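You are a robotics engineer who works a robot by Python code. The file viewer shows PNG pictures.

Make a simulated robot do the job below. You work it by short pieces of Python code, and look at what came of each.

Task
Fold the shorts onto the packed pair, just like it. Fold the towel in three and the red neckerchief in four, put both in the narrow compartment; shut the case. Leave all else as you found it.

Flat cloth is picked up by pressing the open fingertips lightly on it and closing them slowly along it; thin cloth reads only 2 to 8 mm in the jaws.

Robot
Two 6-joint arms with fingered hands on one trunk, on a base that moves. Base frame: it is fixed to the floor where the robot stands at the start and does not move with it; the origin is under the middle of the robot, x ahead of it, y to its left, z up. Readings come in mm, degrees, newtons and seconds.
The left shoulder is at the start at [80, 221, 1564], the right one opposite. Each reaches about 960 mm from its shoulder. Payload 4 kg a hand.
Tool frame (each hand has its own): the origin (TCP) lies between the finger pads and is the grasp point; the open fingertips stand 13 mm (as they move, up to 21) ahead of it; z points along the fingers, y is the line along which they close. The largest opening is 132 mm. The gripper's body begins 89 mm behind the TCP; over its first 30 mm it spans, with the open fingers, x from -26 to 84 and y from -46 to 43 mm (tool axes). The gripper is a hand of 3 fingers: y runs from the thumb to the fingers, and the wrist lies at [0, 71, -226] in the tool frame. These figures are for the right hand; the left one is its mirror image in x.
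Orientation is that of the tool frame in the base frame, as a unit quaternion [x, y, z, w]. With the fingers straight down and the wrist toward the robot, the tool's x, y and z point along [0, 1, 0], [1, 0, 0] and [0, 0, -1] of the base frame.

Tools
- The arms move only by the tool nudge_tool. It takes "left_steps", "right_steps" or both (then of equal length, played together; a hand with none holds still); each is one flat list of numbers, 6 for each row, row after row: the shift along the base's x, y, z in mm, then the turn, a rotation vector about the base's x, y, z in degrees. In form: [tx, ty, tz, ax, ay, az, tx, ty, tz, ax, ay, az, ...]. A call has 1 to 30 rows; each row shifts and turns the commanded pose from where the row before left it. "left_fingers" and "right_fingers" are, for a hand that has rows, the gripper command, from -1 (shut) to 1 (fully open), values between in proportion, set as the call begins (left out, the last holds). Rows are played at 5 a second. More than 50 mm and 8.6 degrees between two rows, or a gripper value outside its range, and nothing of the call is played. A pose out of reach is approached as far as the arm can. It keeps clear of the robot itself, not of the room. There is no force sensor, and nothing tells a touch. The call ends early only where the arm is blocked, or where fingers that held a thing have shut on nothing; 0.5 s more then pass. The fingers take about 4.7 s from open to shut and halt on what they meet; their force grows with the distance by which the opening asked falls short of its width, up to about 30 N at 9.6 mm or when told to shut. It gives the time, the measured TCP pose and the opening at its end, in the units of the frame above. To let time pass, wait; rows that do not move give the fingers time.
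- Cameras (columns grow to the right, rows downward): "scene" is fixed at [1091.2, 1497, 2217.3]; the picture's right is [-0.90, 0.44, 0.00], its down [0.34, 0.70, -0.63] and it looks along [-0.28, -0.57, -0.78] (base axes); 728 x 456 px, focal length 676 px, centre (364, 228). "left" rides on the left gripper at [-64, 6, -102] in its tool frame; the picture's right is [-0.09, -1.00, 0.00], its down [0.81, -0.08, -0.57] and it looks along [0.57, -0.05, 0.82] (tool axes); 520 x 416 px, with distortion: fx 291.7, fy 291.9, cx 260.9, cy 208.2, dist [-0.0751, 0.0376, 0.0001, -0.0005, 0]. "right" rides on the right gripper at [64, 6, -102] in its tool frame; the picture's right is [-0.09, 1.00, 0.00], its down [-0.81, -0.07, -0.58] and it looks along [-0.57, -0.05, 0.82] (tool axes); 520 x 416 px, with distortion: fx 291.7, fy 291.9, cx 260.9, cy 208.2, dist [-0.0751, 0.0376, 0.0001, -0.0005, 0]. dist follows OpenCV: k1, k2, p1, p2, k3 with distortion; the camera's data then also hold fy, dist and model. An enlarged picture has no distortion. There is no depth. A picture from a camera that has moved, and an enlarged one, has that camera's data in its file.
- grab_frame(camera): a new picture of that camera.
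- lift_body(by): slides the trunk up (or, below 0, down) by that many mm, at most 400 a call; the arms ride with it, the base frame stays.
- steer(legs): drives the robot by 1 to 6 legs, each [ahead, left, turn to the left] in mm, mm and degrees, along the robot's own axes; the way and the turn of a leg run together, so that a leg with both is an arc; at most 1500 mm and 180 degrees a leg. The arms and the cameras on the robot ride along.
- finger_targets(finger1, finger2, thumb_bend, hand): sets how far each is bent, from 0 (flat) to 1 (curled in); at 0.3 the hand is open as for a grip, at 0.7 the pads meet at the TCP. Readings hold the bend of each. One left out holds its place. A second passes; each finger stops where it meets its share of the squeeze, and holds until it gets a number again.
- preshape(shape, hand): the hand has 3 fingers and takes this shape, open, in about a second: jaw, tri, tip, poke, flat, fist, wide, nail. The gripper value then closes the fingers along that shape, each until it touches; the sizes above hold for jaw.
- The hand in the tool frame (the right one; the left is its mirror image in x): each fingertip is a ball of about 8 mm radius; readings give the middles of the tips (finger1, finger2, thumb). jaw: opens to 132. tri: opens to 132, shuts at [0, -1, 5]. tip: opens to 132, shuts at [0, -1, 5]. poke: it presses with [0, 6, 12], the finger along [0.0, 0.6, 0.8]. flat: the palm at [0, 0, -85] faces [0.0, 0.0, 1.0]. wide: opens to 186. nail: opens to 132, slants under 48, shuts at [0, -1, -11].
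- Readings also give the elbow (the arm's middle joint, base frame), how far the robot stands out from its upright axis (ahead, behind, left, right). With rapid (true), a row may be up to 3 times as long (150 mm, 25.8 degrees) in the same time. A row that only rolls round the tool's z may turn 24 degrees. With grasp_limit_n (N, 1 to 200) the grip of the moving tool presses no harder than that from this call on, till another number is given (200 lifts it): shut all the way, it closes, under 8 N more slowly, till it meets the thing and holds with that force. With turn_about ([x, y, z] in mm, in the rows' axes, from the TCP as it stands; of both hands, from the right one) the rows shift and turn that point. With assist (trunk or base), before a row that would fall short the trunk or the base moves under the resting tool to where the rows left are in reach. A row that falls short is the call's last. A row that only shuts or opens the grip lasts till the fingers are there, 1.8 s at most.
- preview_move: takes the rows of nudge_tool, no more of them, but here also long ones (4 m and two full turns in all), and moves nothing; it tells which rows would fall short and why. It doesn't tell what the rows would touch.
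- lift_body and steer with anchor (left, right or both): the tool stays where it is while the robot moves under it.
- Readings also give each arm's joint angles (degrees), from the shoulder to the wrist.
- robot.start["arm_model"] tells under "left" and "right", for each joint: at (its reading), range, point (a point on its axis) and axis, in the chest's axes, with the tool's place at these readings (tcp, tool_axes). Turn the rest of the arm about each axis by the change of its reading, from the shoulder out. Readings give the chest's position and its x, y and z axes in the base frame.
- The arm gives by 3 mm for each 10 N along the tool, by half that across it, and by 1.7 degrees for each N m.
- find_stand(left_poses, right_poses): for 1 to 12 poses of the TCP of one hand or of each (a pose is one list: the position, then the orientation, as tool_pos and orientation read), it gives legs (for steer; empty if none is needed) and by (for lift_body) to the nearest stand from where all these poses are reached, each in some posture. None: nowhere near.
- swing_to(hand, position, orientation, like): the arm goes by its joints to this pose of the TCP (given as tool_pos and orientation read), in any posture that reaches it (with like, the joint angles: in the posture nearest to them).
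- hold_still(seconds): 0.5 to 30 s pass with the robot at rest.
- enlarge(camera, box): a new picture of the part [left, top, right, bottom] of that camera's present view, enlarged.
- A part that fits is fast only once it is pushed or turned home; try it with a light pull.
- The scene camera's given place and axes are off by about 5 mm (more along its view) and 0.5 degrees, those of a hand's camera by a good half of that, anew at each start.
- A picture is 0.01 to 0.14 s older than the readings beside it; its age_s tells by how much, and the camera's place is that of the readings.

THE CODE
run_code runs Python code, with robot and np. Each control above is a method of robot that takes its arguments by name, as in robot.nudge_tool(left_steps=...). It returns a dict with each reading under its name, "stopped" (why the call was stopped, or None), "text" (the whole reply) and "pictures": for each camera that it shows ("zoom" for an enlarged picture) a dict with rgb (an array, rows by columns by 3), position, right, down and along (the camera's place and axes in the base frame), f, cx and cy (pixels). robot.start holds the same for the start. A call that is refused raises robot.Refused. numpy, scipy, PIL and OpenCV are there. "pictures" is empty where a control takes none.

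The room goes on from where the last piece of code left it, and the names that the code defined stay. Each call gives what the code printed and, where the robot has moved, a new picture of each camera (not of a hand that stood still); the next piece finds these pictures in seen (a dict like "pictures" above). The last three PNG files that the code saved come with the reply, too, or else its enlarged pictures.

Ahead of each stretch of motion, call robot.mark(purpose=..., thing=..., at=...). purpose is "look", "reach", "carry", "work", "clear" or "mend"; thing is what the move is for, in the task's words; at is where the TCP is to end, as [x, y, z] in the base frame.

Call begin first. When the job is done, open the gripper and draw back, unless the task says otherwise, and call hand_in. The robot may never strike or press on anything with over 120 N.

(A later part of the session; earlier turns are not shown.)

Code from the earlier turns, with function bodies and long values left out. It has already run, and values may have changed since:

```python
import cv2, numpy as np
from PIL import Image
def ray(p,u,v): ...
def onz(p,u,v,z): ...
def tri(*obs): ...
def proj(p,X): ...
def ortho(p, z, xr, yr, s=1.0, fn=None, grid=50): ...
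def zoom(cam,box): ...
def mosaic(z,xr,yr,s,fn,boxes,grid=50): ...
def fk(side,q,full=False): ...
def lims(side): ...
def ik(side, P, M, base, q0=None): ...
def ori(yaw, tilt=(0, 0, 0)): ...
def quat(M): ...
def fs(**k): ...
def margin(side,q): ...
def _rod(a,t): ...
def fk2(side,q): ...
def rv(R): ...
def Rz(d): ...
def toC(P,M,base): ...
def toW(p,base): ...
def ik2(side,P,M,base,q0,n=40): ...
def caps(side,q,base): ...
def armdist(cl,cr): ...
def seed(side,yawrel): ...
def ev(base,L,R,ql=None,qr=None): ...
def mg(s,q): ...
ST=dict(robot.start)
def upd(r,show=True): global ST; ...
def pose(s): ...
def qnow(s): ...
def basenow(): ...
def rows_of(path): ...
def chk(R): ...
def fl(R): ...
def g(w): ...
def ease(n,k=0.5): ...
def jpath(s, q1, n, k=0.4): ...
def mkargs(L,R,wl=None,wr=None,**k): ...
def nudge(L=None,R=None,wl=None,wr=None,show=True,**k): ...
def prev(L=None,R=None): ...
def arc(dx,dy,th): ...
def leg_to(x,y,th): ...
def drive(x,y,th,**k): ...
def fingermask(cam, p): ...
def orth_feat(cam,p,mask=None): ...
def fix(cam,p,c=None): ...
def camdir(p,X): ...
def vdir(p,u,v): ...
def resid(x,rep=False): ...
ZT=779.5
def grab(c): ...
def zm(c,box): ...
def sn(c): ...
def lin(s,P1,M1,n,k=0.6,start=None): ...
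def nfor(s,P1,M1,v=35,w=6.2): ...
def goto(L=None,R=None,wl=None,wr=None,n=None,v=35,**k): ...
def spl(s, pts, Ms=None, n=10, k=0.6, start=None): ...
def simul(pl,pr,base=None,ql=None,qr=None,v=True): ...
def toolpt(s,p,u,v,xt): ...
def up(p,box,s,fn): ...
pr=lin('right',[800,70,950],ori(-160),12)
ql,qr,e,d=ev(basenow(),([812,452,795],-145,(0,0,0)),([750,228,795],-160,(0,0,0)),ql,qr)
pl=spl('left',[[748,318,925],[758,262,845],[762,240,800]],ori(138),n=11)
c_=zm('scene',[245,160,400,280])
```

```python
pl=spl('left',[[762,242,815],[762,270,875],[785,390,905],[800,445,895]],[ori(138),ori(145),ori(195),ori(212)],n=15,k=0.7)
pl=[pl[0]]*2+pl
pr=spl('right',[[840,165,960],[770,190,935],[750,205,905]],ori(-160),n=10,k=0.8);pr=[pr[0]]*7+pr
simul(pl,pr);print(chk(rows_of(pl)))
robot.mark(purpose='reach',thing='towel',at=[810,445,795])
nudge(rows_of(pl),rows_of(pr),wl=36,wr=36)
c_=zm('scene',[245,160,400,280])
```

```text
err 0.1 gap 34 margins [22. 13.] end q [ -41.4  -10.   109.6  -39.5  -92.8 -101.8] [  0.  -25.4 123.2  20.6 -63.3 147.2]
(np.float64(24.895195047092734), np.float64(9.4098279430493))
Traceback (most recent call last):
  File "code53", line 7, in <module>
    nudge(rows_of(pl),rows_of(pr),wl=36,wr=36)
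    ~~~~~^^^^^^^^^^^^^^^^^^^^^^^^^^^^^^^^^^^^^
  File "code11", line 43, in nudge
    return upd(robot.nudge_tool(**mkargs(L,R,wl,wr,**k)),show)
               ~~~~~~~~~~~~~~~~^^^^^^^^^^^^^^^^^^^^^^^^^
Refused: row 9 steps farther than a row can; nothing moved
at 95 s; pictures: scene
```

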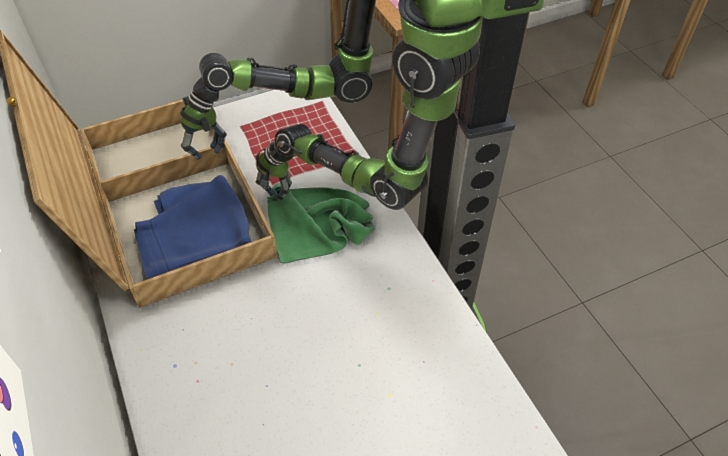

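```python
pl=spl('left',[[762,242,815],[762,270,875],[785,390,905],[800,445,895]],[ori(138),ori(150),ori(195),ori(212)],n=16,k=0.7)
pl=[pl[0]]*2+pl
pr=spl('right',[[840,165,960],[770,190,935],[750,205,905]],ori(-160),n=10,k=0.8);pr=[pr[0]]*8+pr
simul(pl,pr);print(chk(rows_of(pl)))
nudge(rows_of(pl),rows_of(pr),wl=36,wr=36)
c_=zm('scene',[245,160,400,280])
```

```text
err 0.1 gap 30 margins [22. 13.] end q [ -41.4  -10.   109.6  -39.5  -92.8 -101.8] [  0.  -25.4 123.2  20.6 -63.3 147.2]
(np.float64(23.235990655631532), np.float64(7.916501724086355))
t 101.1 stopped None base [423.9, 447.2, -9.2] chest z 1475.8
  left [800.2, 445.3, 893.5] w 36.0 q [-41.3, -10.2, 0.0, 109.8, -39.4, -92.4, -101.6] tips [[-11.8, 26.5, 5.5], [11.9, 26.3, 4.7], [-0.2, -27.5, 3.5]]
  right [750.8, 204.9, 904.6] w 34.7 q [0.1, -25.6, 0.0, 123.4, 20.8, -62.8, 146.9] tips [[11.6, 25.3, 6.2], [-11.8, 25.4, 5.6], [0.1, -26.6, 4.2]]
at 101 s; pictures: scene, right, left, 198_zoom.png
```

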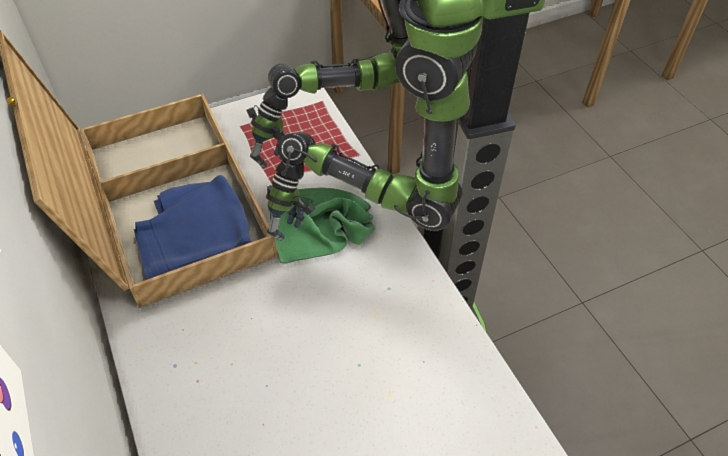

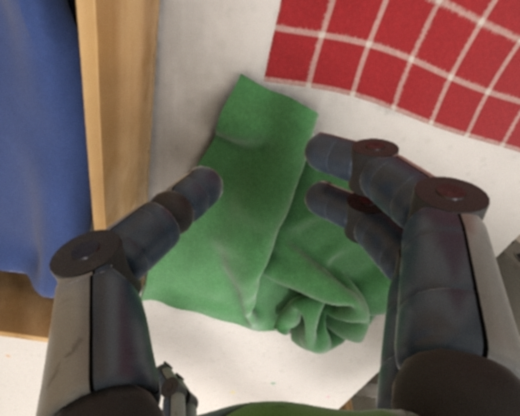

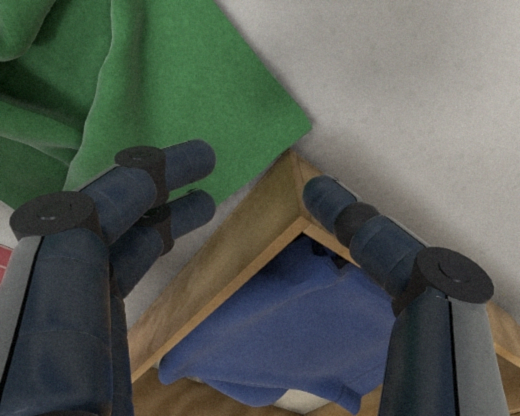

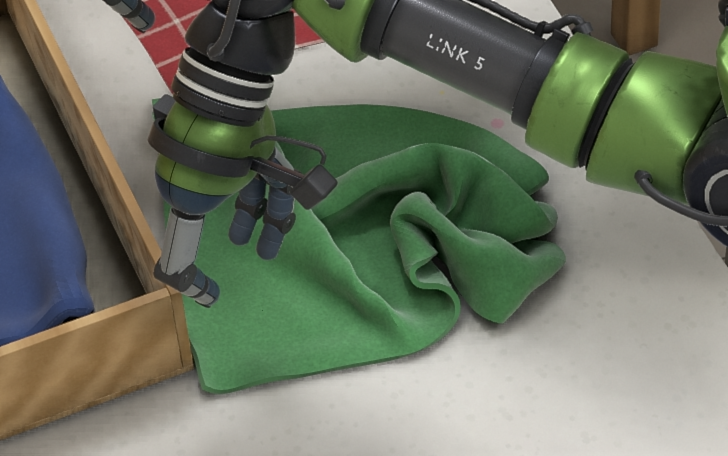

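```python
pL=sn('left');pR=sn('right')
print('B',onz(pL,313,127,783),'A',onz(pR,241,74,783),tri((pR,241,74),(c_,152,101)),'A fold',onz(pR,318,114,788))
mosaic(783,(680,880),(360,520),3,'o1.png',[pL],grid=20)
mosaic(783,(660,860),(140,320),3,'o2.png',[pR],grid=20)
```

```text
B [838.  458.6 783. ] A [772.7 187.  783. ] (array([772.4, 187.2, 782.4]), [0.3, 0.3]) A fold [709.6 198.8 788. ]
at 101 s; pictures: o1.png, o2.png
```

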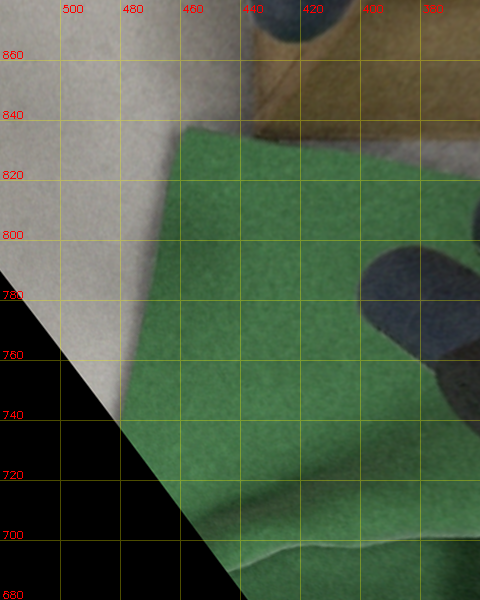

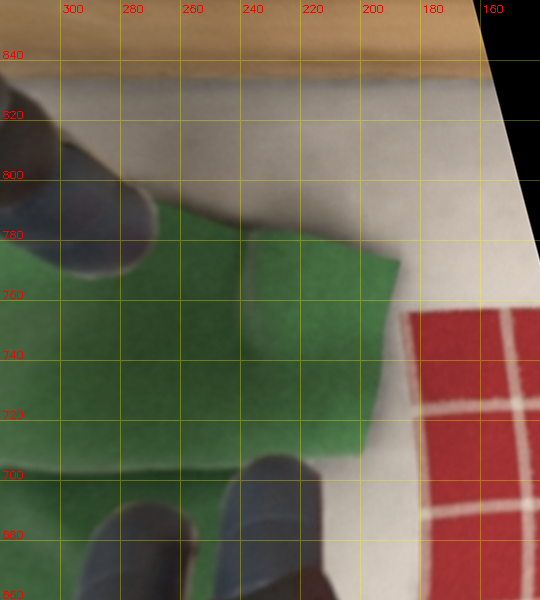

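```python
ML=ori(-148,(-0.5,0.8,0));MR=ori(-179,(0,1.0,0))
pl=spl('left',[[806,441,840],[807.5,440,793.5]],ML,n=8,k=0.9);pr=spl('right',[[754,211,840],[755,212,793.5]],MR,n=8,k=0.9)
simul(pl,pr)
nudge(rows_of(pl),rows_of(pr))
```

```text
err 0.1 gap 90 margins [23. -5.] end q [-40.3  -7.3  90.2 -39.2 -79.3 -92.2] [ -7.9 -23.  103.    2.2 -41.3 176.6]
t 103.0 stopped None base [423.9, 447.2, -9.2] chest z 1476.1
  left [807.2, 439.6, 796.2] w 36.4 q [-40.7, -7.2, 0.0, 90.7, -39.7, -80.1, -92.1] tips [[-11.8, 26.5, 5.5], [11.7, 25.3, 4.4], [-0.2, -27.5, 3.5]]
  right [754.3, 210.4, 800.4] w 35.0 q [-6.7, -23.2, 0.0, 104.5, 4.9, -42.7, 172.9] tips [[11.6, 26.2, 5.0], [-12.0, 25.5, 5.2], [0.1, -26.6, 4.2]]
at 103 s; pictures: scene, right, left
```

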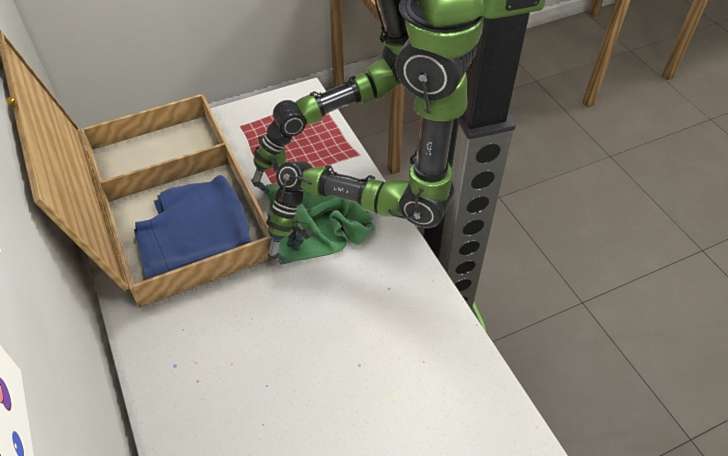

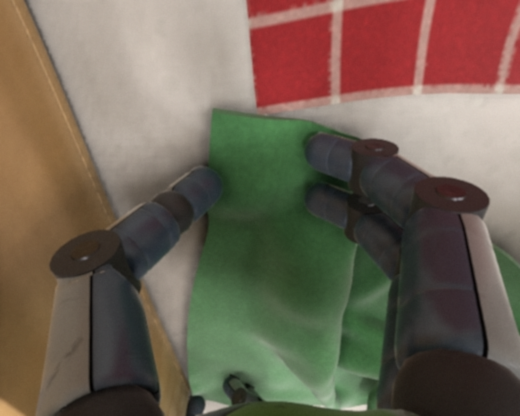

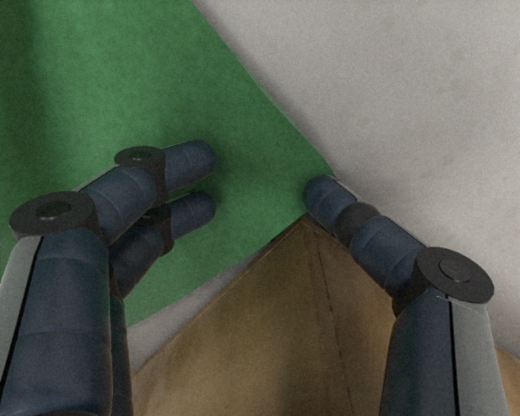

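```python
print(ST['text'][:600])
P,M=pose('right');print([P+M@np.array(t) for t in ST['right_fingertips']],np.degrees(rv(M@MR.T)))
b_=zm('right',[190,80,420,264])
up(pR,[200,50,400,220],4,'u.png')
Image.fromarray(cv2.resize(b_['rgb'],None,fx=1.6,fy=1.6,interpolation=cv2.INTER_CUBIC)).save('u2.png')
```

```text
time_s: 103.0
left_tool_pos: [807.2, 439.6, 796.2]
left_orientation: [0.875, -0.485, -0.004, 0.004]
left_gripper_width: 36.4
left_shape: jaw
left_bend: [0.59, 0.6, 0.59]
left_fingertips: [[-11.8, 26.5, 5.5], [11.7, 25.3, 4.4], [-0.2, -27.5, 3.5]]
left_joint angles: [-40.7, -7.2, 0.0, 90.7, -39.7, -80.1, -92.1]
left_elbow: [534.0, 660.0, 1099.0]
right_tool_pos: [754.3, 210.4, 800.4]
right_orientation: [0.72, -0.693, -0.01, 0.005]
right_gripper_width: 35.0
right_shape: jaw
right_bend: [0.59, 0.6, 0.59]
right_fingertips: [[11.6, 26.2, 5.0], [-12.0, 25.5, 5.2], [0.1, -26.6, 4.2]]
right_joint angle
[array([728.5, 197.8, 795.9]), array([728.3, 221.4, 795.8]), array([780.8, 211.3, 795.6])] [0.4 0.2 1.2]
at 103 s; pictures: u.png, u2.png
```

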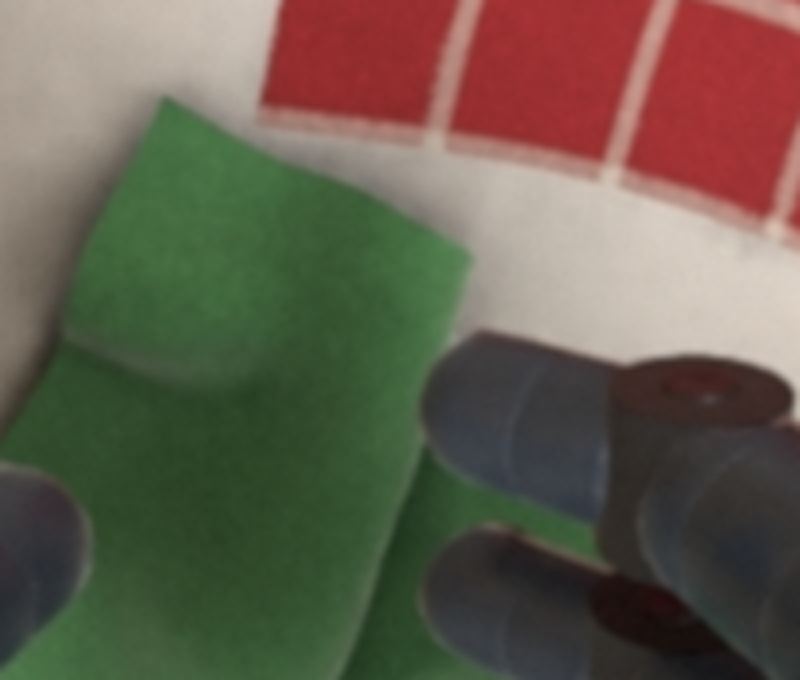

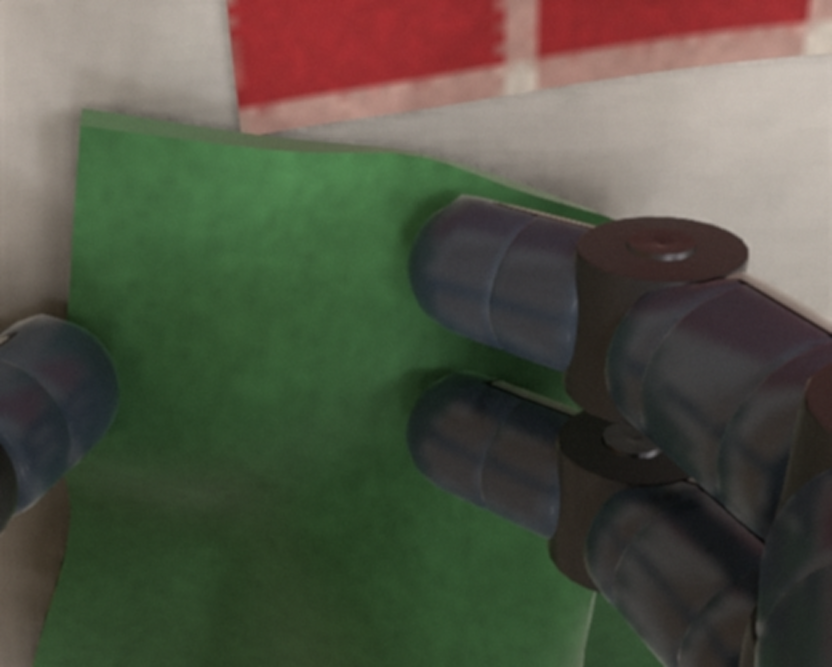

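```python
R0=np.array([[0,0,2.6,0,4,3],[0,0,0,0,0,2]])
nudge(None,R0)
R1=np.zeros((9,6));R1[0:6,0]=-2.7;R1[3:6,4]=-1.2;R1[3:6,2]=0.9
L1=np.zeros((9,6))
nudge(L1,R1,wl=0,wr=0)
a_=zm('left',[170,90,370,250]);b_=zm('right',[170,80,370,240])
```

```text
t 104.0 stopped None base [423.9, 447.2, -9.2] chest z 1475.8
  left [807.4, 439.7, 796.3] w 34.5 q [-40.7, -7.3, 0.0, 90.8, -39.7, -80.1, -92.1] tips [[-11.8, 26.5, 5.5], [11.6, 25.8, 4.7], [0.3, -26.8, 4.8]]
  right [754.4, 210.0, 802.1] w 34.8 q [-5.4, -21.1, 0.0, 104.1, 9.4, -48.8, 165.1] tips [[11.6, 26.2, 5.0], [-12.2, 25.5, 6.0], [0.1, -26.6, 4.2]]
t 106.6 stopped None base [423.9, 447.2, -9.2] chest z 1475.8
  left [807.7, 439.1, 796.5] w 0.0 q [-40.5, -7.3, 0.0, 90.9, -39.5, -79.9, -92.3] tips [[-11.5, 9.5, 5.4], [12.0, 10.7, 4.9], [0.4, -7.0, 3.9]]
  right [738.0, 210.2, 805.0] w 0.0 q [-5.0, -25.6, 0.0, 107.0, 10.7, -43.7, 163.2] tips [[12.5, 6.4, 4.8], [-11.7, 5.9, 6.1], [0.8, -9.4, 5.0]]
at 107 s; pictures: scene, right, left, 205_zoom.png, 206_zoom.png
```

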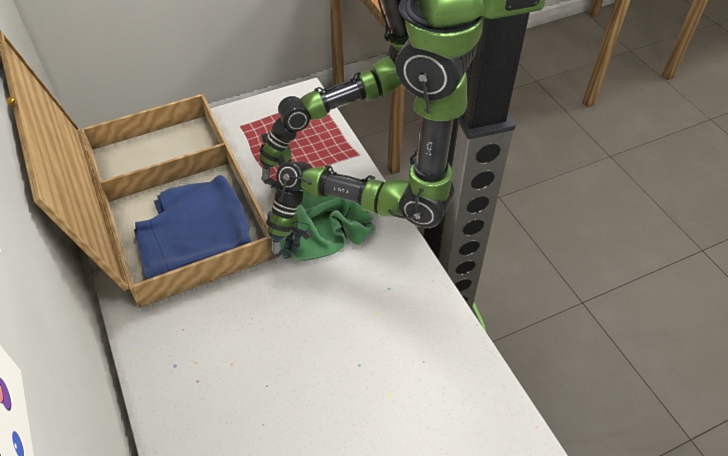

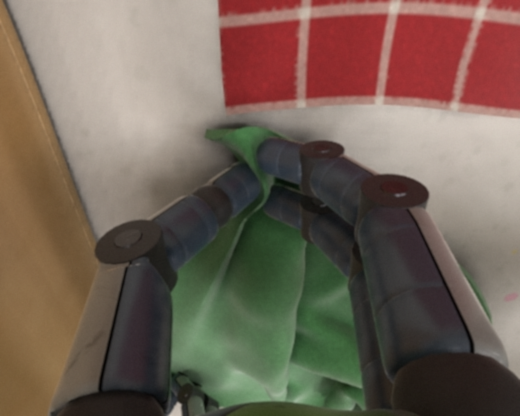

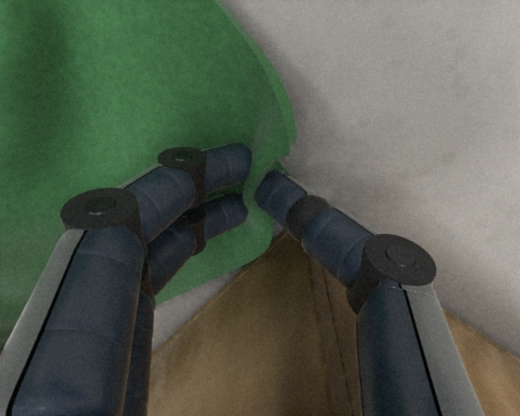

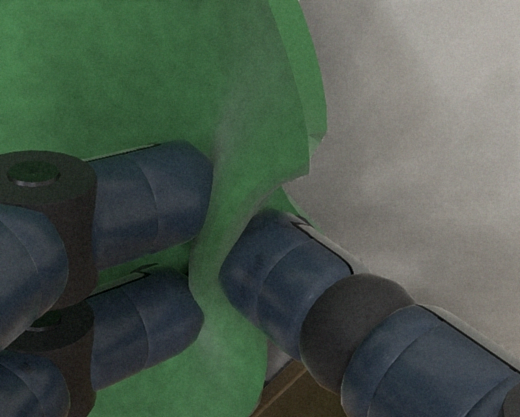

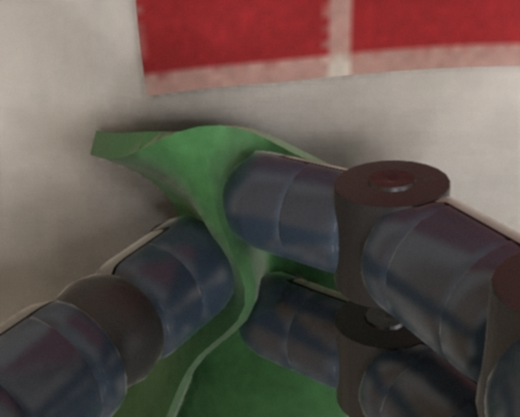

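```python
robot.mark(purpose='work',thing='towel',at=[850,520,1280])
pl=spl('left',[[800,443,850],[780,480,1000]],ori(-150),n=11);pr=spl('right',[[745,213,856],[775,243,1007]],ori(-168),n=11)
simul(pl,pr)
nudge(rows_of(pl),rows_of(pr))
c_=zm('scene',[230,130,420,290])
```

```text
err 0.0 gap 95 margins [11.  0.] end q [ -39.9  -13.   130.2  -40.5 -104.2 -115.9] [-12.2 -18.6 135.9   5.9 -77.9 171.9]
t 109.4 stopped None base [423.9, 447.2, -9.2] chest z 1475.8
  left [779.9, 481.0, 996.9] w 0.0 q [-40.0, -13.2, 0.0, 130.1, -40.6, -104.1, -115.5] tips [[-11.5, 9.5, 5.4], [12.0, 10.7, 4.9], [0.4, -7.0, 3.9]]
  right [775.5, 243.2, 1006.4] w 0.0 q [-12.1, -18.4, 0.0, 136.0, 6.0, -78.2, 172.0] tips [[11.8, 5.6, 4.9], [-11.9, 5.0, 6.5], [-0.1, -9.0, 4.5]]
at 110 s; pictures: scene, right, left, 209_zoom.png
```

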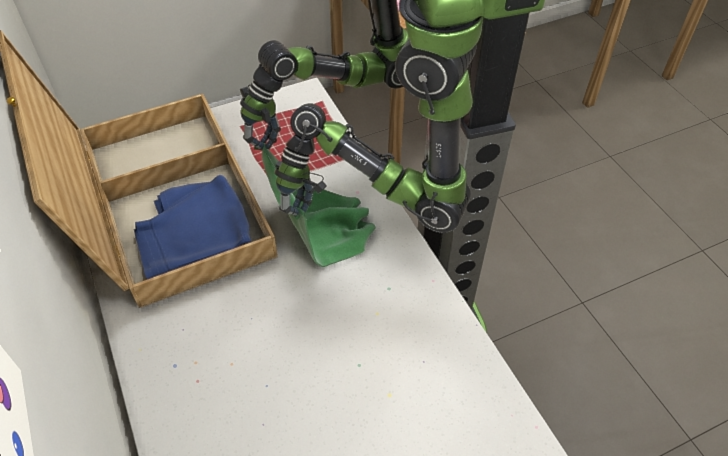

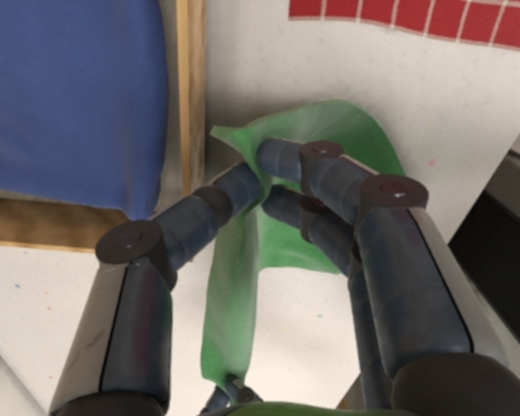

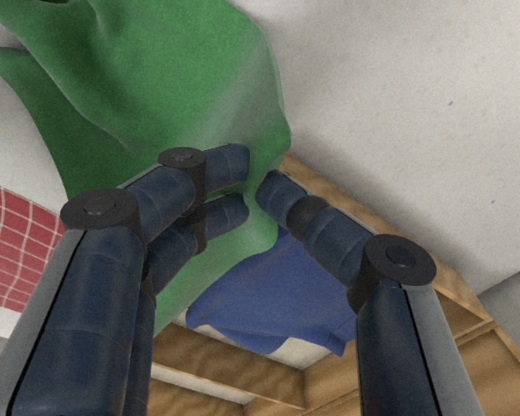

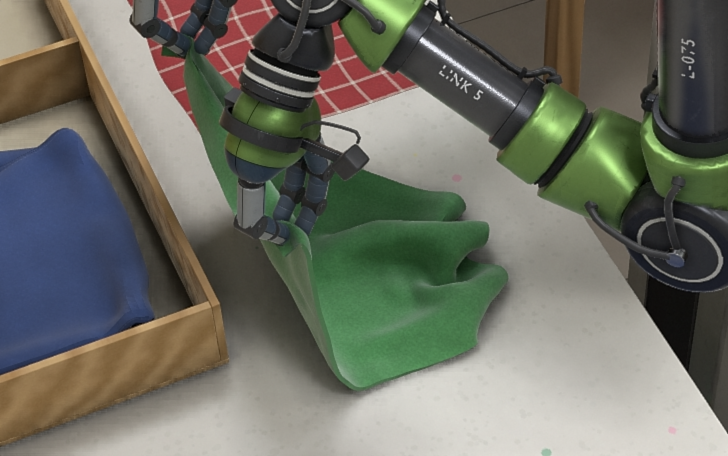

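```python
Bt=(335,830,-10,1479)
pl=spl('left',[[760,835,1130],[880,795,1245],[980,770,1290]],ori(-152),n=18,start=(np.array([690,862,997.]),ori(-151)))
pr=spl('right',[[758,596,1135],[880,555,1248],[980,528,1292]],ori(-166),n=18,start=(np.array([684,624,1006.]),ori(-169)))
ql,qr=simul(pl,pr,Bt)
for P in ([660,950],[660,810],[830,805],[990,795]):
    print(P,ev(Bt,([P[0],770,P[1]],-152,(0,0,0)),([P[0],528,P[1]],-166,(0,0,0)),ql,qr))
drive(335,830,-10)
```

```text
err 0.1 gap 104 margins [-8. -1.] end q [ -22.5   50.3   92.1  -37.9 -114.6 -144.4] [  -0.8   49.6   94.2   15.3 -105.8  166. ]
[660, 950] (array([ -54. ,   -6.7,  115.8,  -41.7, -105.8, -101. ]), array([ 12.1, -22.3, 128.7,  23.2, -73.7, 144. ]), np.float64(0.0022799248118501522), np.float64(105.17292039013088))
[660, 810] (array([-54.1,  -7.1,  92.7, -39.9, -88. , -85.6]), array([ 12.1, -21.7, 104.8,  28.4, -52.7, 132.7]), np.float64(0.007006497075744331), np.float64(105.47732595824536))
[830, 805] (array([-33.3,   9.2,  73.2, -39.6, -72.4, -99.7]), array([  2.7,   3.1,  80.7,  22.4, -49.4, 143.9]), np.float64(0.03940107567397918), np.float64(112.87036169867397))
[990, 795] (array([-22. ,  44.9,  12.1, -49.8, -46.6, -87.9]), array([ -0.9,  38.2,  25.4,  30.6, -29.6, 134.7]), np.float64(0.854181525652169), np.float64(113.5753318186031))
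t 113.0 stopped None base [339.4, 832.9, -9.9] chest z 1475.8
  left [694.0, 864.1, 997.2] w 0.0 q [-40.0, -13.2, 0.0, 130.2, -40.6, -104.2, -115.5] tips [[-11.5, 9.5, 5.4], [12.0, 10.7, 4.9], [0.4, -7.0, 3.9]]
  right [687.8, 626.3, 1005.6] w 0.0 q [-12.1, -18.4, 0.0, 136.0, 6.0, -78.3, 172.0] tips [[11.8, 5.6, 4.9], [-11.9, 5.0, 6.5], [-0.1, -9.0, 4.5]]
at 113 s; pictures: scene, right, left
```

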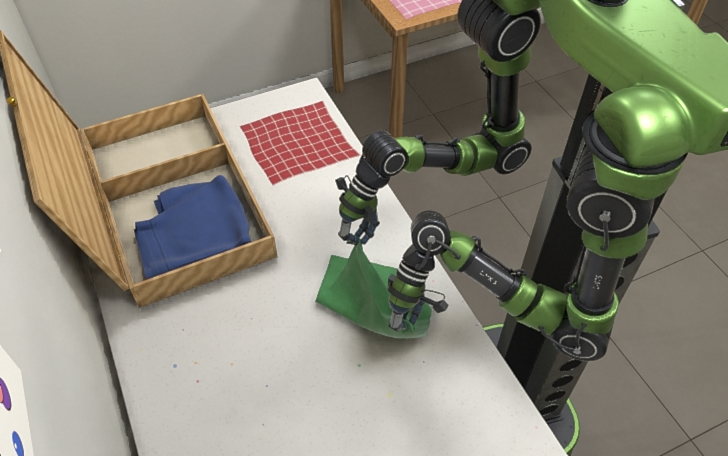

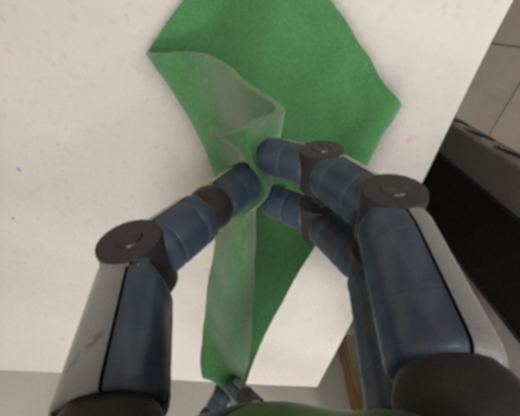

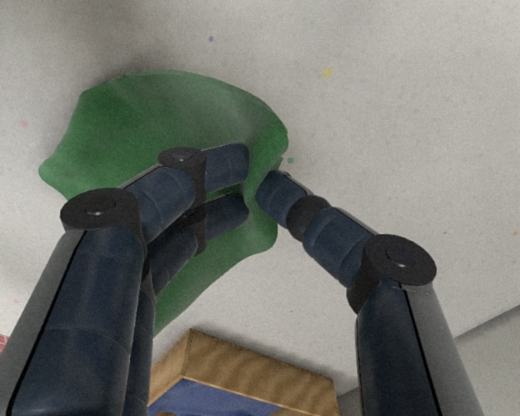

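```python
pl=spl('left',[[755,840,1120],[850,800,1225],[940,780,1275]],[ori(-155,(0,-10,0)),ori(-157,(0,-15,0)),ori(-157,(0,-12,0))],n=16)
pr=spl('right',[[752,601,1125],[850,560,1228],[940,538,1277]],[ori(-163,(0,-10,0)),ori(-164,(0,-15,0)),ori(-165,(0,-12,0))],n=16)
simul(pl,pr);print(chk(rows_of(pl)))
nudge(rows_of(pl),rows_of(pr))
c_=zm('scene',[130,130,420,400])
```

```text
err 0.0 gap 103 margins [ 4. -0.] end q [ -27.4   38.3  111.2  -43.  -108.7 -147.7] [   0.4   37.1  114.4   17.9 -101.6  165.3]
(np.float64(31.994007347744233), np.float64(2.3981821416156572))
t 118.9 stopped None base [339.3, 833.2, -9.9] chest z 1475.8
  left [939.8, 781.6, 1275.2] w 0.0 q [-27.9, 38.5, 0.0, 111.7, -43.5, -108.9, -147.8] tips [[-11.5, 9.5, 5.4], [11.6, 9.7, 4.7], [0.4, -7.0, 3.9]]
  right [939.3, 539.7, 1276.9] w 0.0 q [0.7, 37.0, 0.0, 115.5, 17.8, -102.1, 165.6] tips [[11.8, 5.6, 4.9], [-12.3, 5.2, 5.6], [-0.1, -9.0, 4.5]]
at 120 s; pictures: scene, right, left, 214_zoom.png
```

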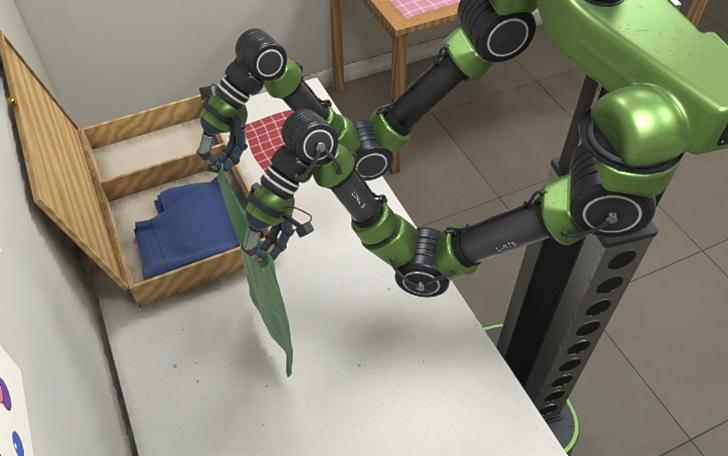

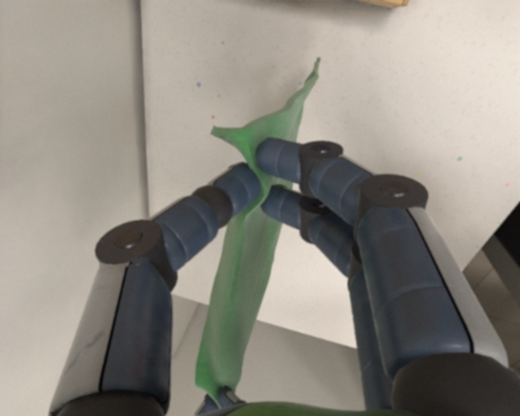

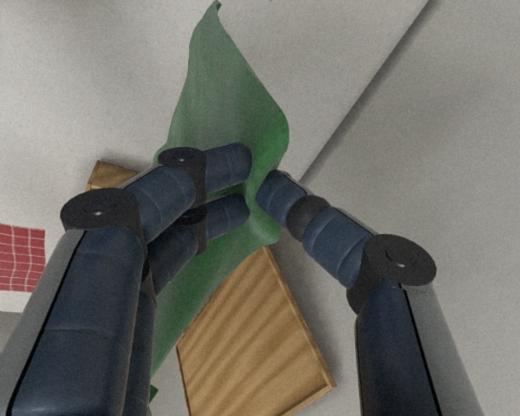

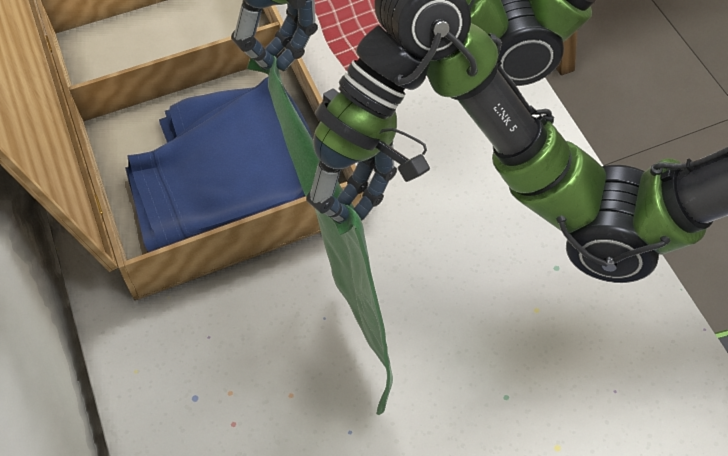

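```python
pL=sn('left');pR=sn('right')
print(tri((c_,380,413),(pL,217,2)))
print(tri((pR,319,58),(pL,151,402)))
for z in (820,840,860,880):print(z,onz(pR,319,58,z),onz(c_,380,413,z))
a_=zm('left',[110,340,230,416]);b_=zm('right',[180,40,360,200])
```

```text
(array([945.9, 810.6, 870.3]), [6.2, 6.2])
(array([ 951.,  494., 1258.]), [20.2, 20.2])
820 [935.3 531.  820. ] [946.2 782.  820. ]
840 [935.1 529.1 840. ] [948.3 792.2 840. ]
860 [934.9 527.2 860. ] [950.4 802.4 860. ]
880 [934.7 525.3 880. ] [952.5 812.6 880. ]
at 123 s; pictures: 216_zoom.png, 217_zoom.png
```

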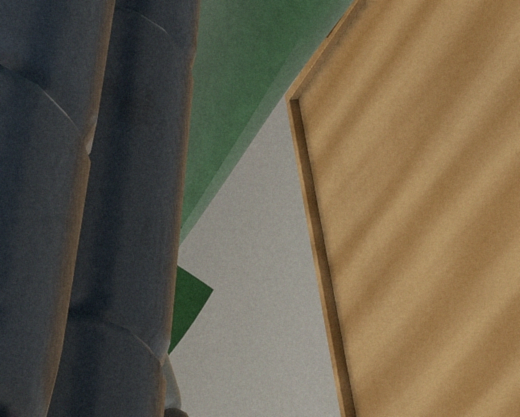

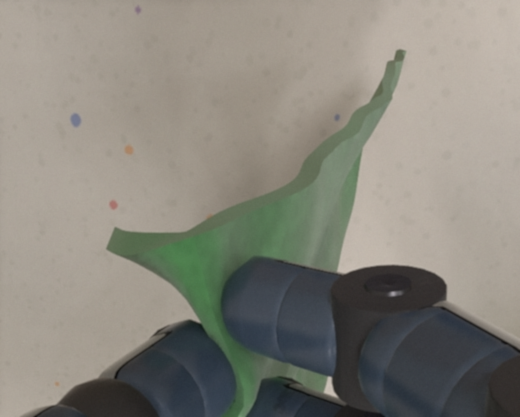

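```python
for i in range(2):
    pL=grab('left');c_=zm('scene',[250,330,330,390]);a_=zm('left',[170,0,270,80])
    def green(p):
        im=p['rgb'].astype(int);return (im[...,1]>im[...,0]+15)&(im[...,1]>im[...,2]+10)
    m=cv2.morphologyEx(green(c_).astype(np.uint8),cv2.MORPH_OPEN,np.ones((3,3)));n_,lab,st_,_=cv2.connectedComponentsWithStats(m);k=1+np.argmax(st_[1:,4]);vs,us=np.nonzero(lab==k);j=vs>vs.max()-3;p1=(us[j].mean(),vs[j].mean())
    m=cv2.morphologyEx(green(a_).astype(np.uint8),cv2.MORPH_OPEN,np.ones((3,3)));n_,lab,st_,_=cv2.connectedComponentsWithStats(m);k=1+np.argmax(st_[1:,4]);vs,us=np.nonzero(lab==k);j=vs<vs.min()+3;p2=(us[j].mean(),vs[j].mean())
    print(p1,p2,tri((c_,*p1),(a_,*p2)))
```

```text
(np.float64(339.4347826086956), np.float64(344.5652173913044)) (np.float64(220.0), np.float64(24.0)) (array([941.3, 804.6, 852. ]), [4.9, 4.9])
(np.float64(339.4347826086956), np.float64(344.5652173913044)) (np.float64(277.07142857142856), np.float64(190.35714285714286)) (array([957. , 783.1, 835.2]), [16.5, 16.5])
at 123 s; pictures: 220_zoom.png, 222_zoom.png, 223_zoom.png
```

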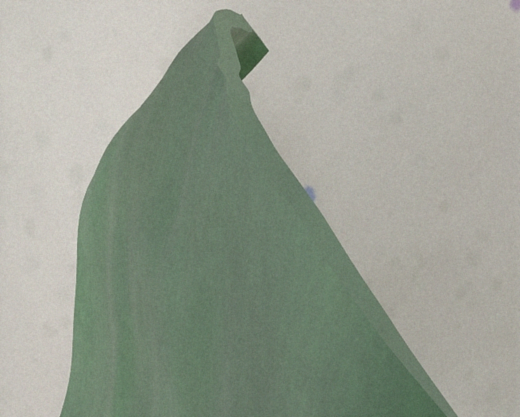

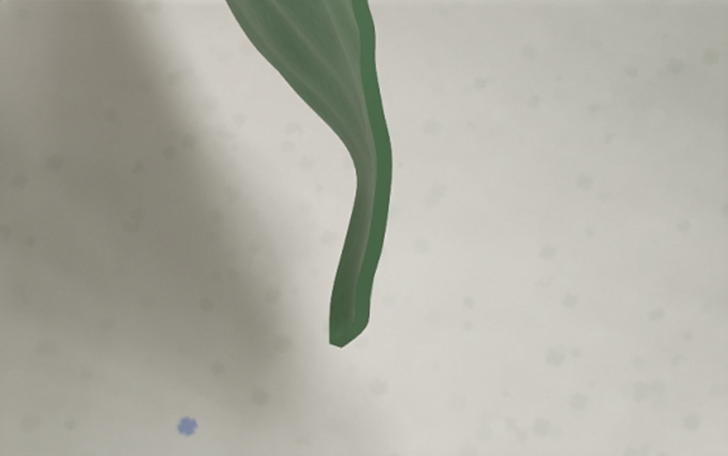

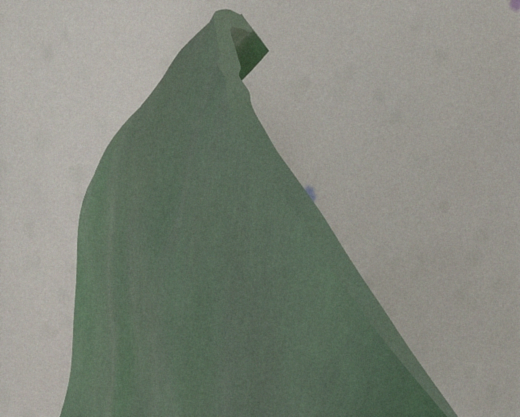

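```python
X,_e=tri((c_,337,345),(a_,268,50));print(X,_e)
hl=1275-X[2];zt_=ZT+hl;print('hang',hl,'touch at',zt_)
pl=spl('left',[[945,782,zt_+25],[925,782,zt_-12],[830,782,zt_-100],[720,782,zt_-210]],[ori(-157,(0,-10,0)),ori(-157,(0,-10,0)),ori(-157,(0,-10,0)),ori(-157,(0,-8,0))],n=18)
pr=spl('right',[[945,539,zt_+27],[925,539,zt_-10],[830,539,zt_-98],[720,539,zt_-208]],[ori(-165,(0,-10,0)),ori(-165,(0,-10,0)),ori(-165,(0,-10,0)),ori(-167,(0,-8,0))],n=18)
simul(pl,pr);print(chk(rows_of(pl)))
nudge(rows_of(pl),rows_of(pr))
c_=zm('scene',[220,230,460,410])
mosaic(783,(640,1040),(460,880),1.8,'o1.png',[c_],grid=20)
```

```text
[948.9 808.6 865.9] [1.1, 1.1]
hang 409.1376603057937 touch at 1188.6376603057938
err 0.1 gap 115 margins [6. 6.] end q [ -49.5   -6.3  118.4  -46.8  -97.4 -109.1] [  8.2 -18.3 129.   22.9 -68.6 148.1]
(np.float64(27.961523778900933), np.float64(0.6510573899323302))
t 127.2 stopped None base [339.3, 833.2, -9.9] chest z 1475.8
  left [719.4, 782.8, 978.8] w 0.0 q [-49.7, -6.1, 0.0, 118.4, -46.8, -97.3, -108.9] tips [[-11.5, 9.5, 5.4], [11.7, 10.8, 4.4], [0.4, -7.0, 3.9]]
  right [719.7, 539.8, 980.8] w 0.0 q [8.7, -18.2, 0.0, 129.3, 23.1, -68.8, 147.7] tips [[11.8, 5.6, 4.9], [-12.3, 5.2, 5.6], [-0.1, -9.0, 4.5]]
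at 128 s; pictures: scene, right, left, o1.png
```

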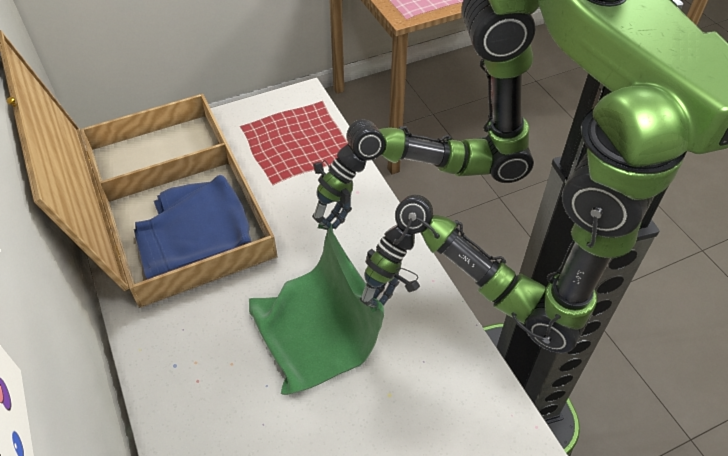

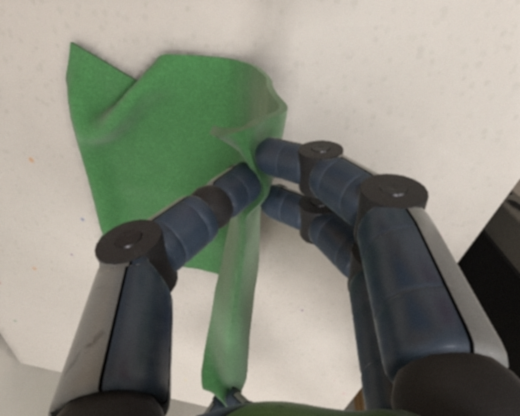

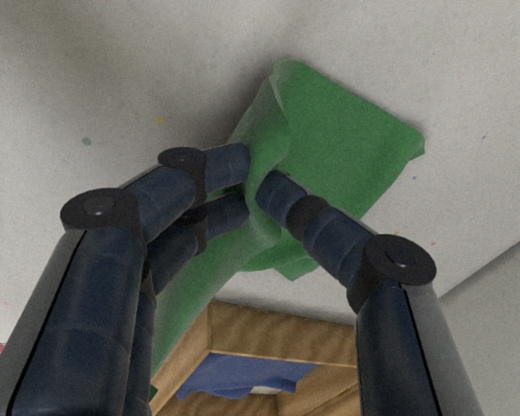

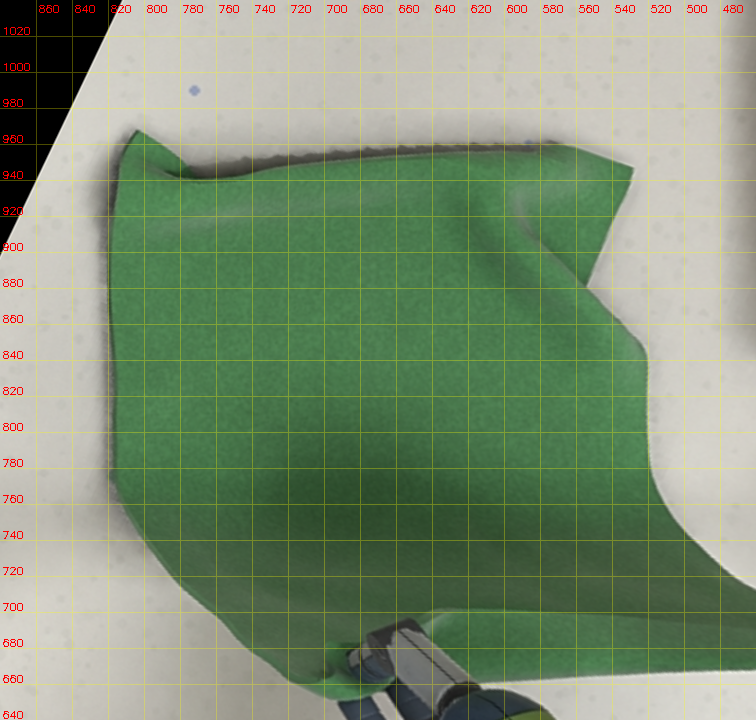

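```python
d_=zm('scene',[235,280,340,405])
pl=lin('left',[630,782,965],ori(-157,(0,-5,0)),8);pr=lin('right',[630,539,967],ori(-167,(0,-5,0)),8)
simul(pl,pr)
nudge(rows_of(pl),rows_of(pr))
c_=zm('scene',[220,230,460,410])
mosaic(783,(580,1000),(460,880),1.8,'o1.png',[c_],grid=20)
Image.fromarray(d_['rgb']).save('d.png')
```

```text
err 0.1 gap 103 margins [ 8. 11.] end q [ -62.7  -11.7  121.9  -46.9 -106.8  -99.4] [ 16.1 -31.3 135.8  27.5 -69.  139. ]
t 131.0 stopped None base [339.3, 833.2, -9.9] chest z 1475.8
  left [647.3, 782.0, 967.9] w 0.0 q [-60.3, -10.3, 0.0, 121.1, -47.6, -104.7, -101.7] tips [[-11.5, 9.5, 5.4], [11.7, 10.8, 4.4], [0.4, -7.0, 3.9]]
  right [652.7, 539.3, 971.2] w 0.0 q [14.5, -27.6, 0.0, 134.5, 26.8, -69.5, 141.2] tips [[11.8, 5.6, 4.9], [-12.3, 5.2, 5.6], [-0.1, -9.0, 4.5]]
at 132 s; pictures: scene, right, left, o1.png, d.png
```

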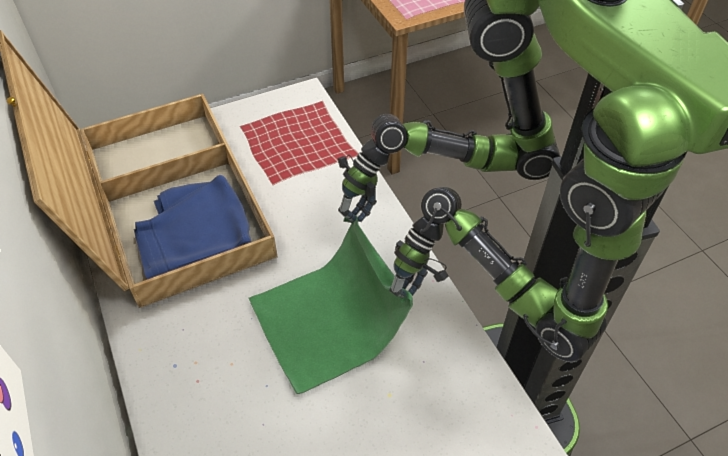

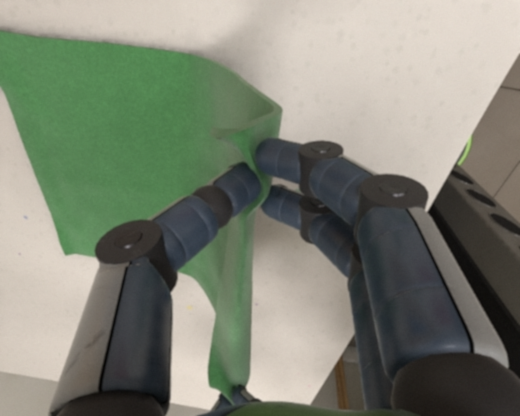

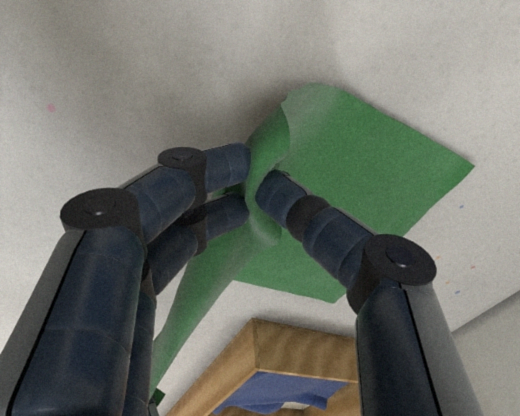

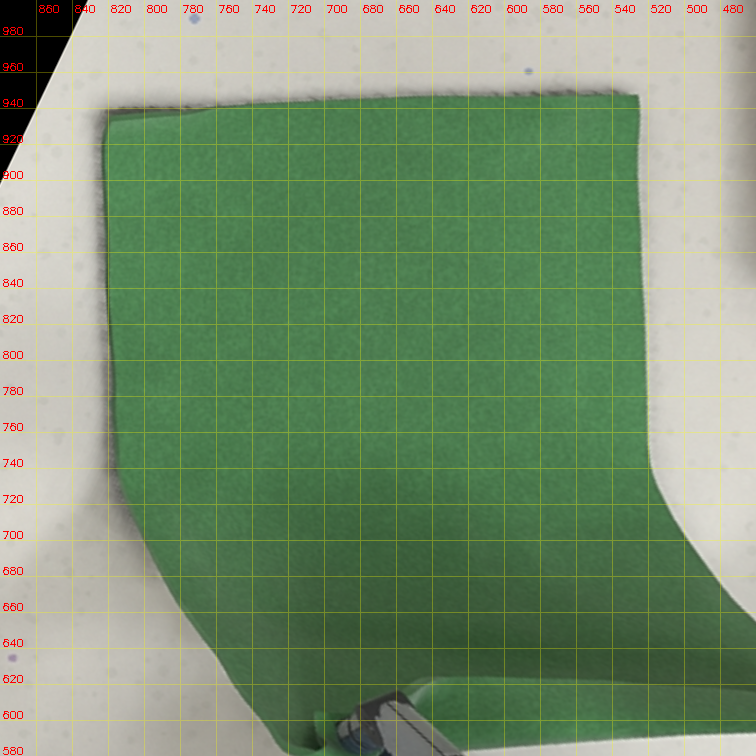

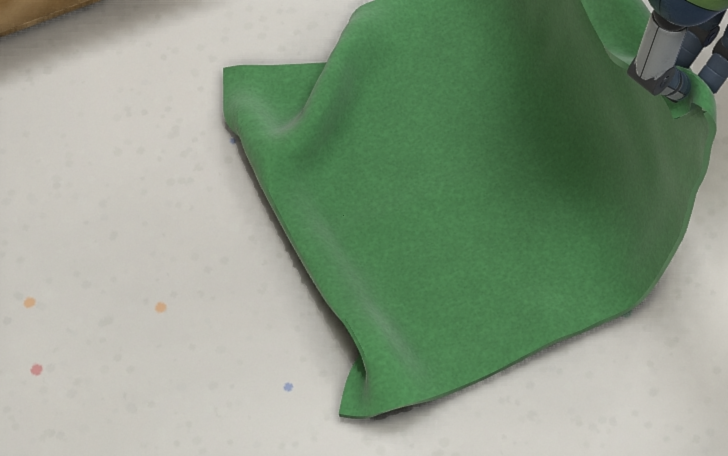

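```python
print([l for l in ST['text'].split('\n') if not l.startswith(('left_','right_','chest','robot','stands','trunk'))])
pl=spl('left',[[656,785,915],[698,788,868],[738,790,826],[755,790,808]],ori(-155,(0,0,0)),n=14)
pr=spl('right',[[662,542,917],[703,545,870],[743,547,828],[760,547,808]],ori(-169,(0,0,0)),n=14)
simul(pl,pr)
prev(rows_of(pl),rows_of(pr))
```

```text
['time_s: 131.0', "right hand out of reach, approached as far as the arm can: row 6 (row 6: the arm would meet the robot's body; short by 6.0 mm and 0.0 degrees)", "left joints allow a turn about the tool's z of: [70.0, -10.0]", "right joints allow a turn about the tool's z of: [20.0, 0.0]"]
err 0.1 gap 105 margins [10. 12.] end q [-39.9  -2.1  87.2 -39.5 -76.6 -98.6] [  2.4  -9.   94.1  19.6 -49.3 148.6]
every row is in reach
left fingertips at the last pose, as now bent (base frame): [[741.0, 796.0, 803.0], [751.0, 774.0, 803.0], [762.0, 792.0, 804.0]]
right fingertips at the last pose, as now bent (base frame): [[758.0, 534.0, 803.0], [753.0, 557.0, 803.0], [769.0, 548.0, 803.0]]
at 136 s; pictures: scene
```

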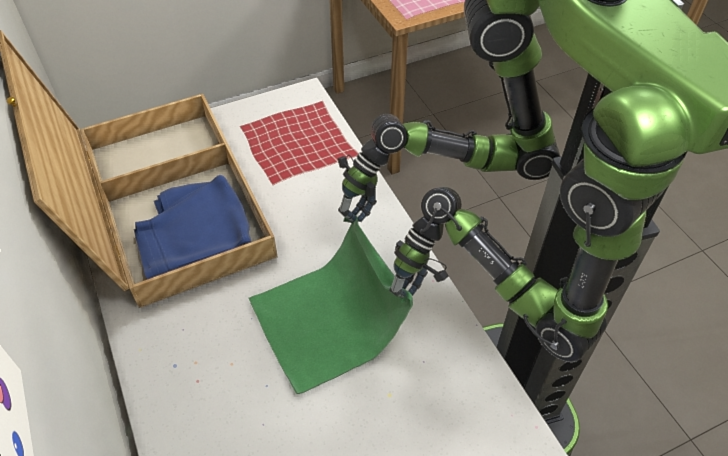

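```python
robot.mark(purpose='work',thing='towel',at=[757,790,805])
nudge(rows_of(pl),rows_of(pr))
c_=zm('scene',[220,230,460,410])
mosaic(785,(580,1000),(460,880),1.8,'o1.png',[c_],grid=20)
```

```text
t 139.3 stopped None base [339.3, 833.2, -9.9] chest z 1475.9
  left [754.7, 789.5, 808.0] w 0.0 q [-40.0, -1.7, 0.0, 87.1, -39.1, -76.5, -99.2] tips [[-11.5, 9.5, 5.4], [11.7, 10.8, 4.4], [-0.5, -6.1, 4.3]]
  right [760.9, 547.3, 808.9] w 0.0 q [3.2, -8.8, 0.0, 94.3, 20.3, -49.9, 147.8] tips [[11.8, 5.6, 4.9], [-12.3, 5.2, 5.6], [-0.1, -9.0, 4.5]]
at 140 s; pictures: scene, right, left, o1.png
```

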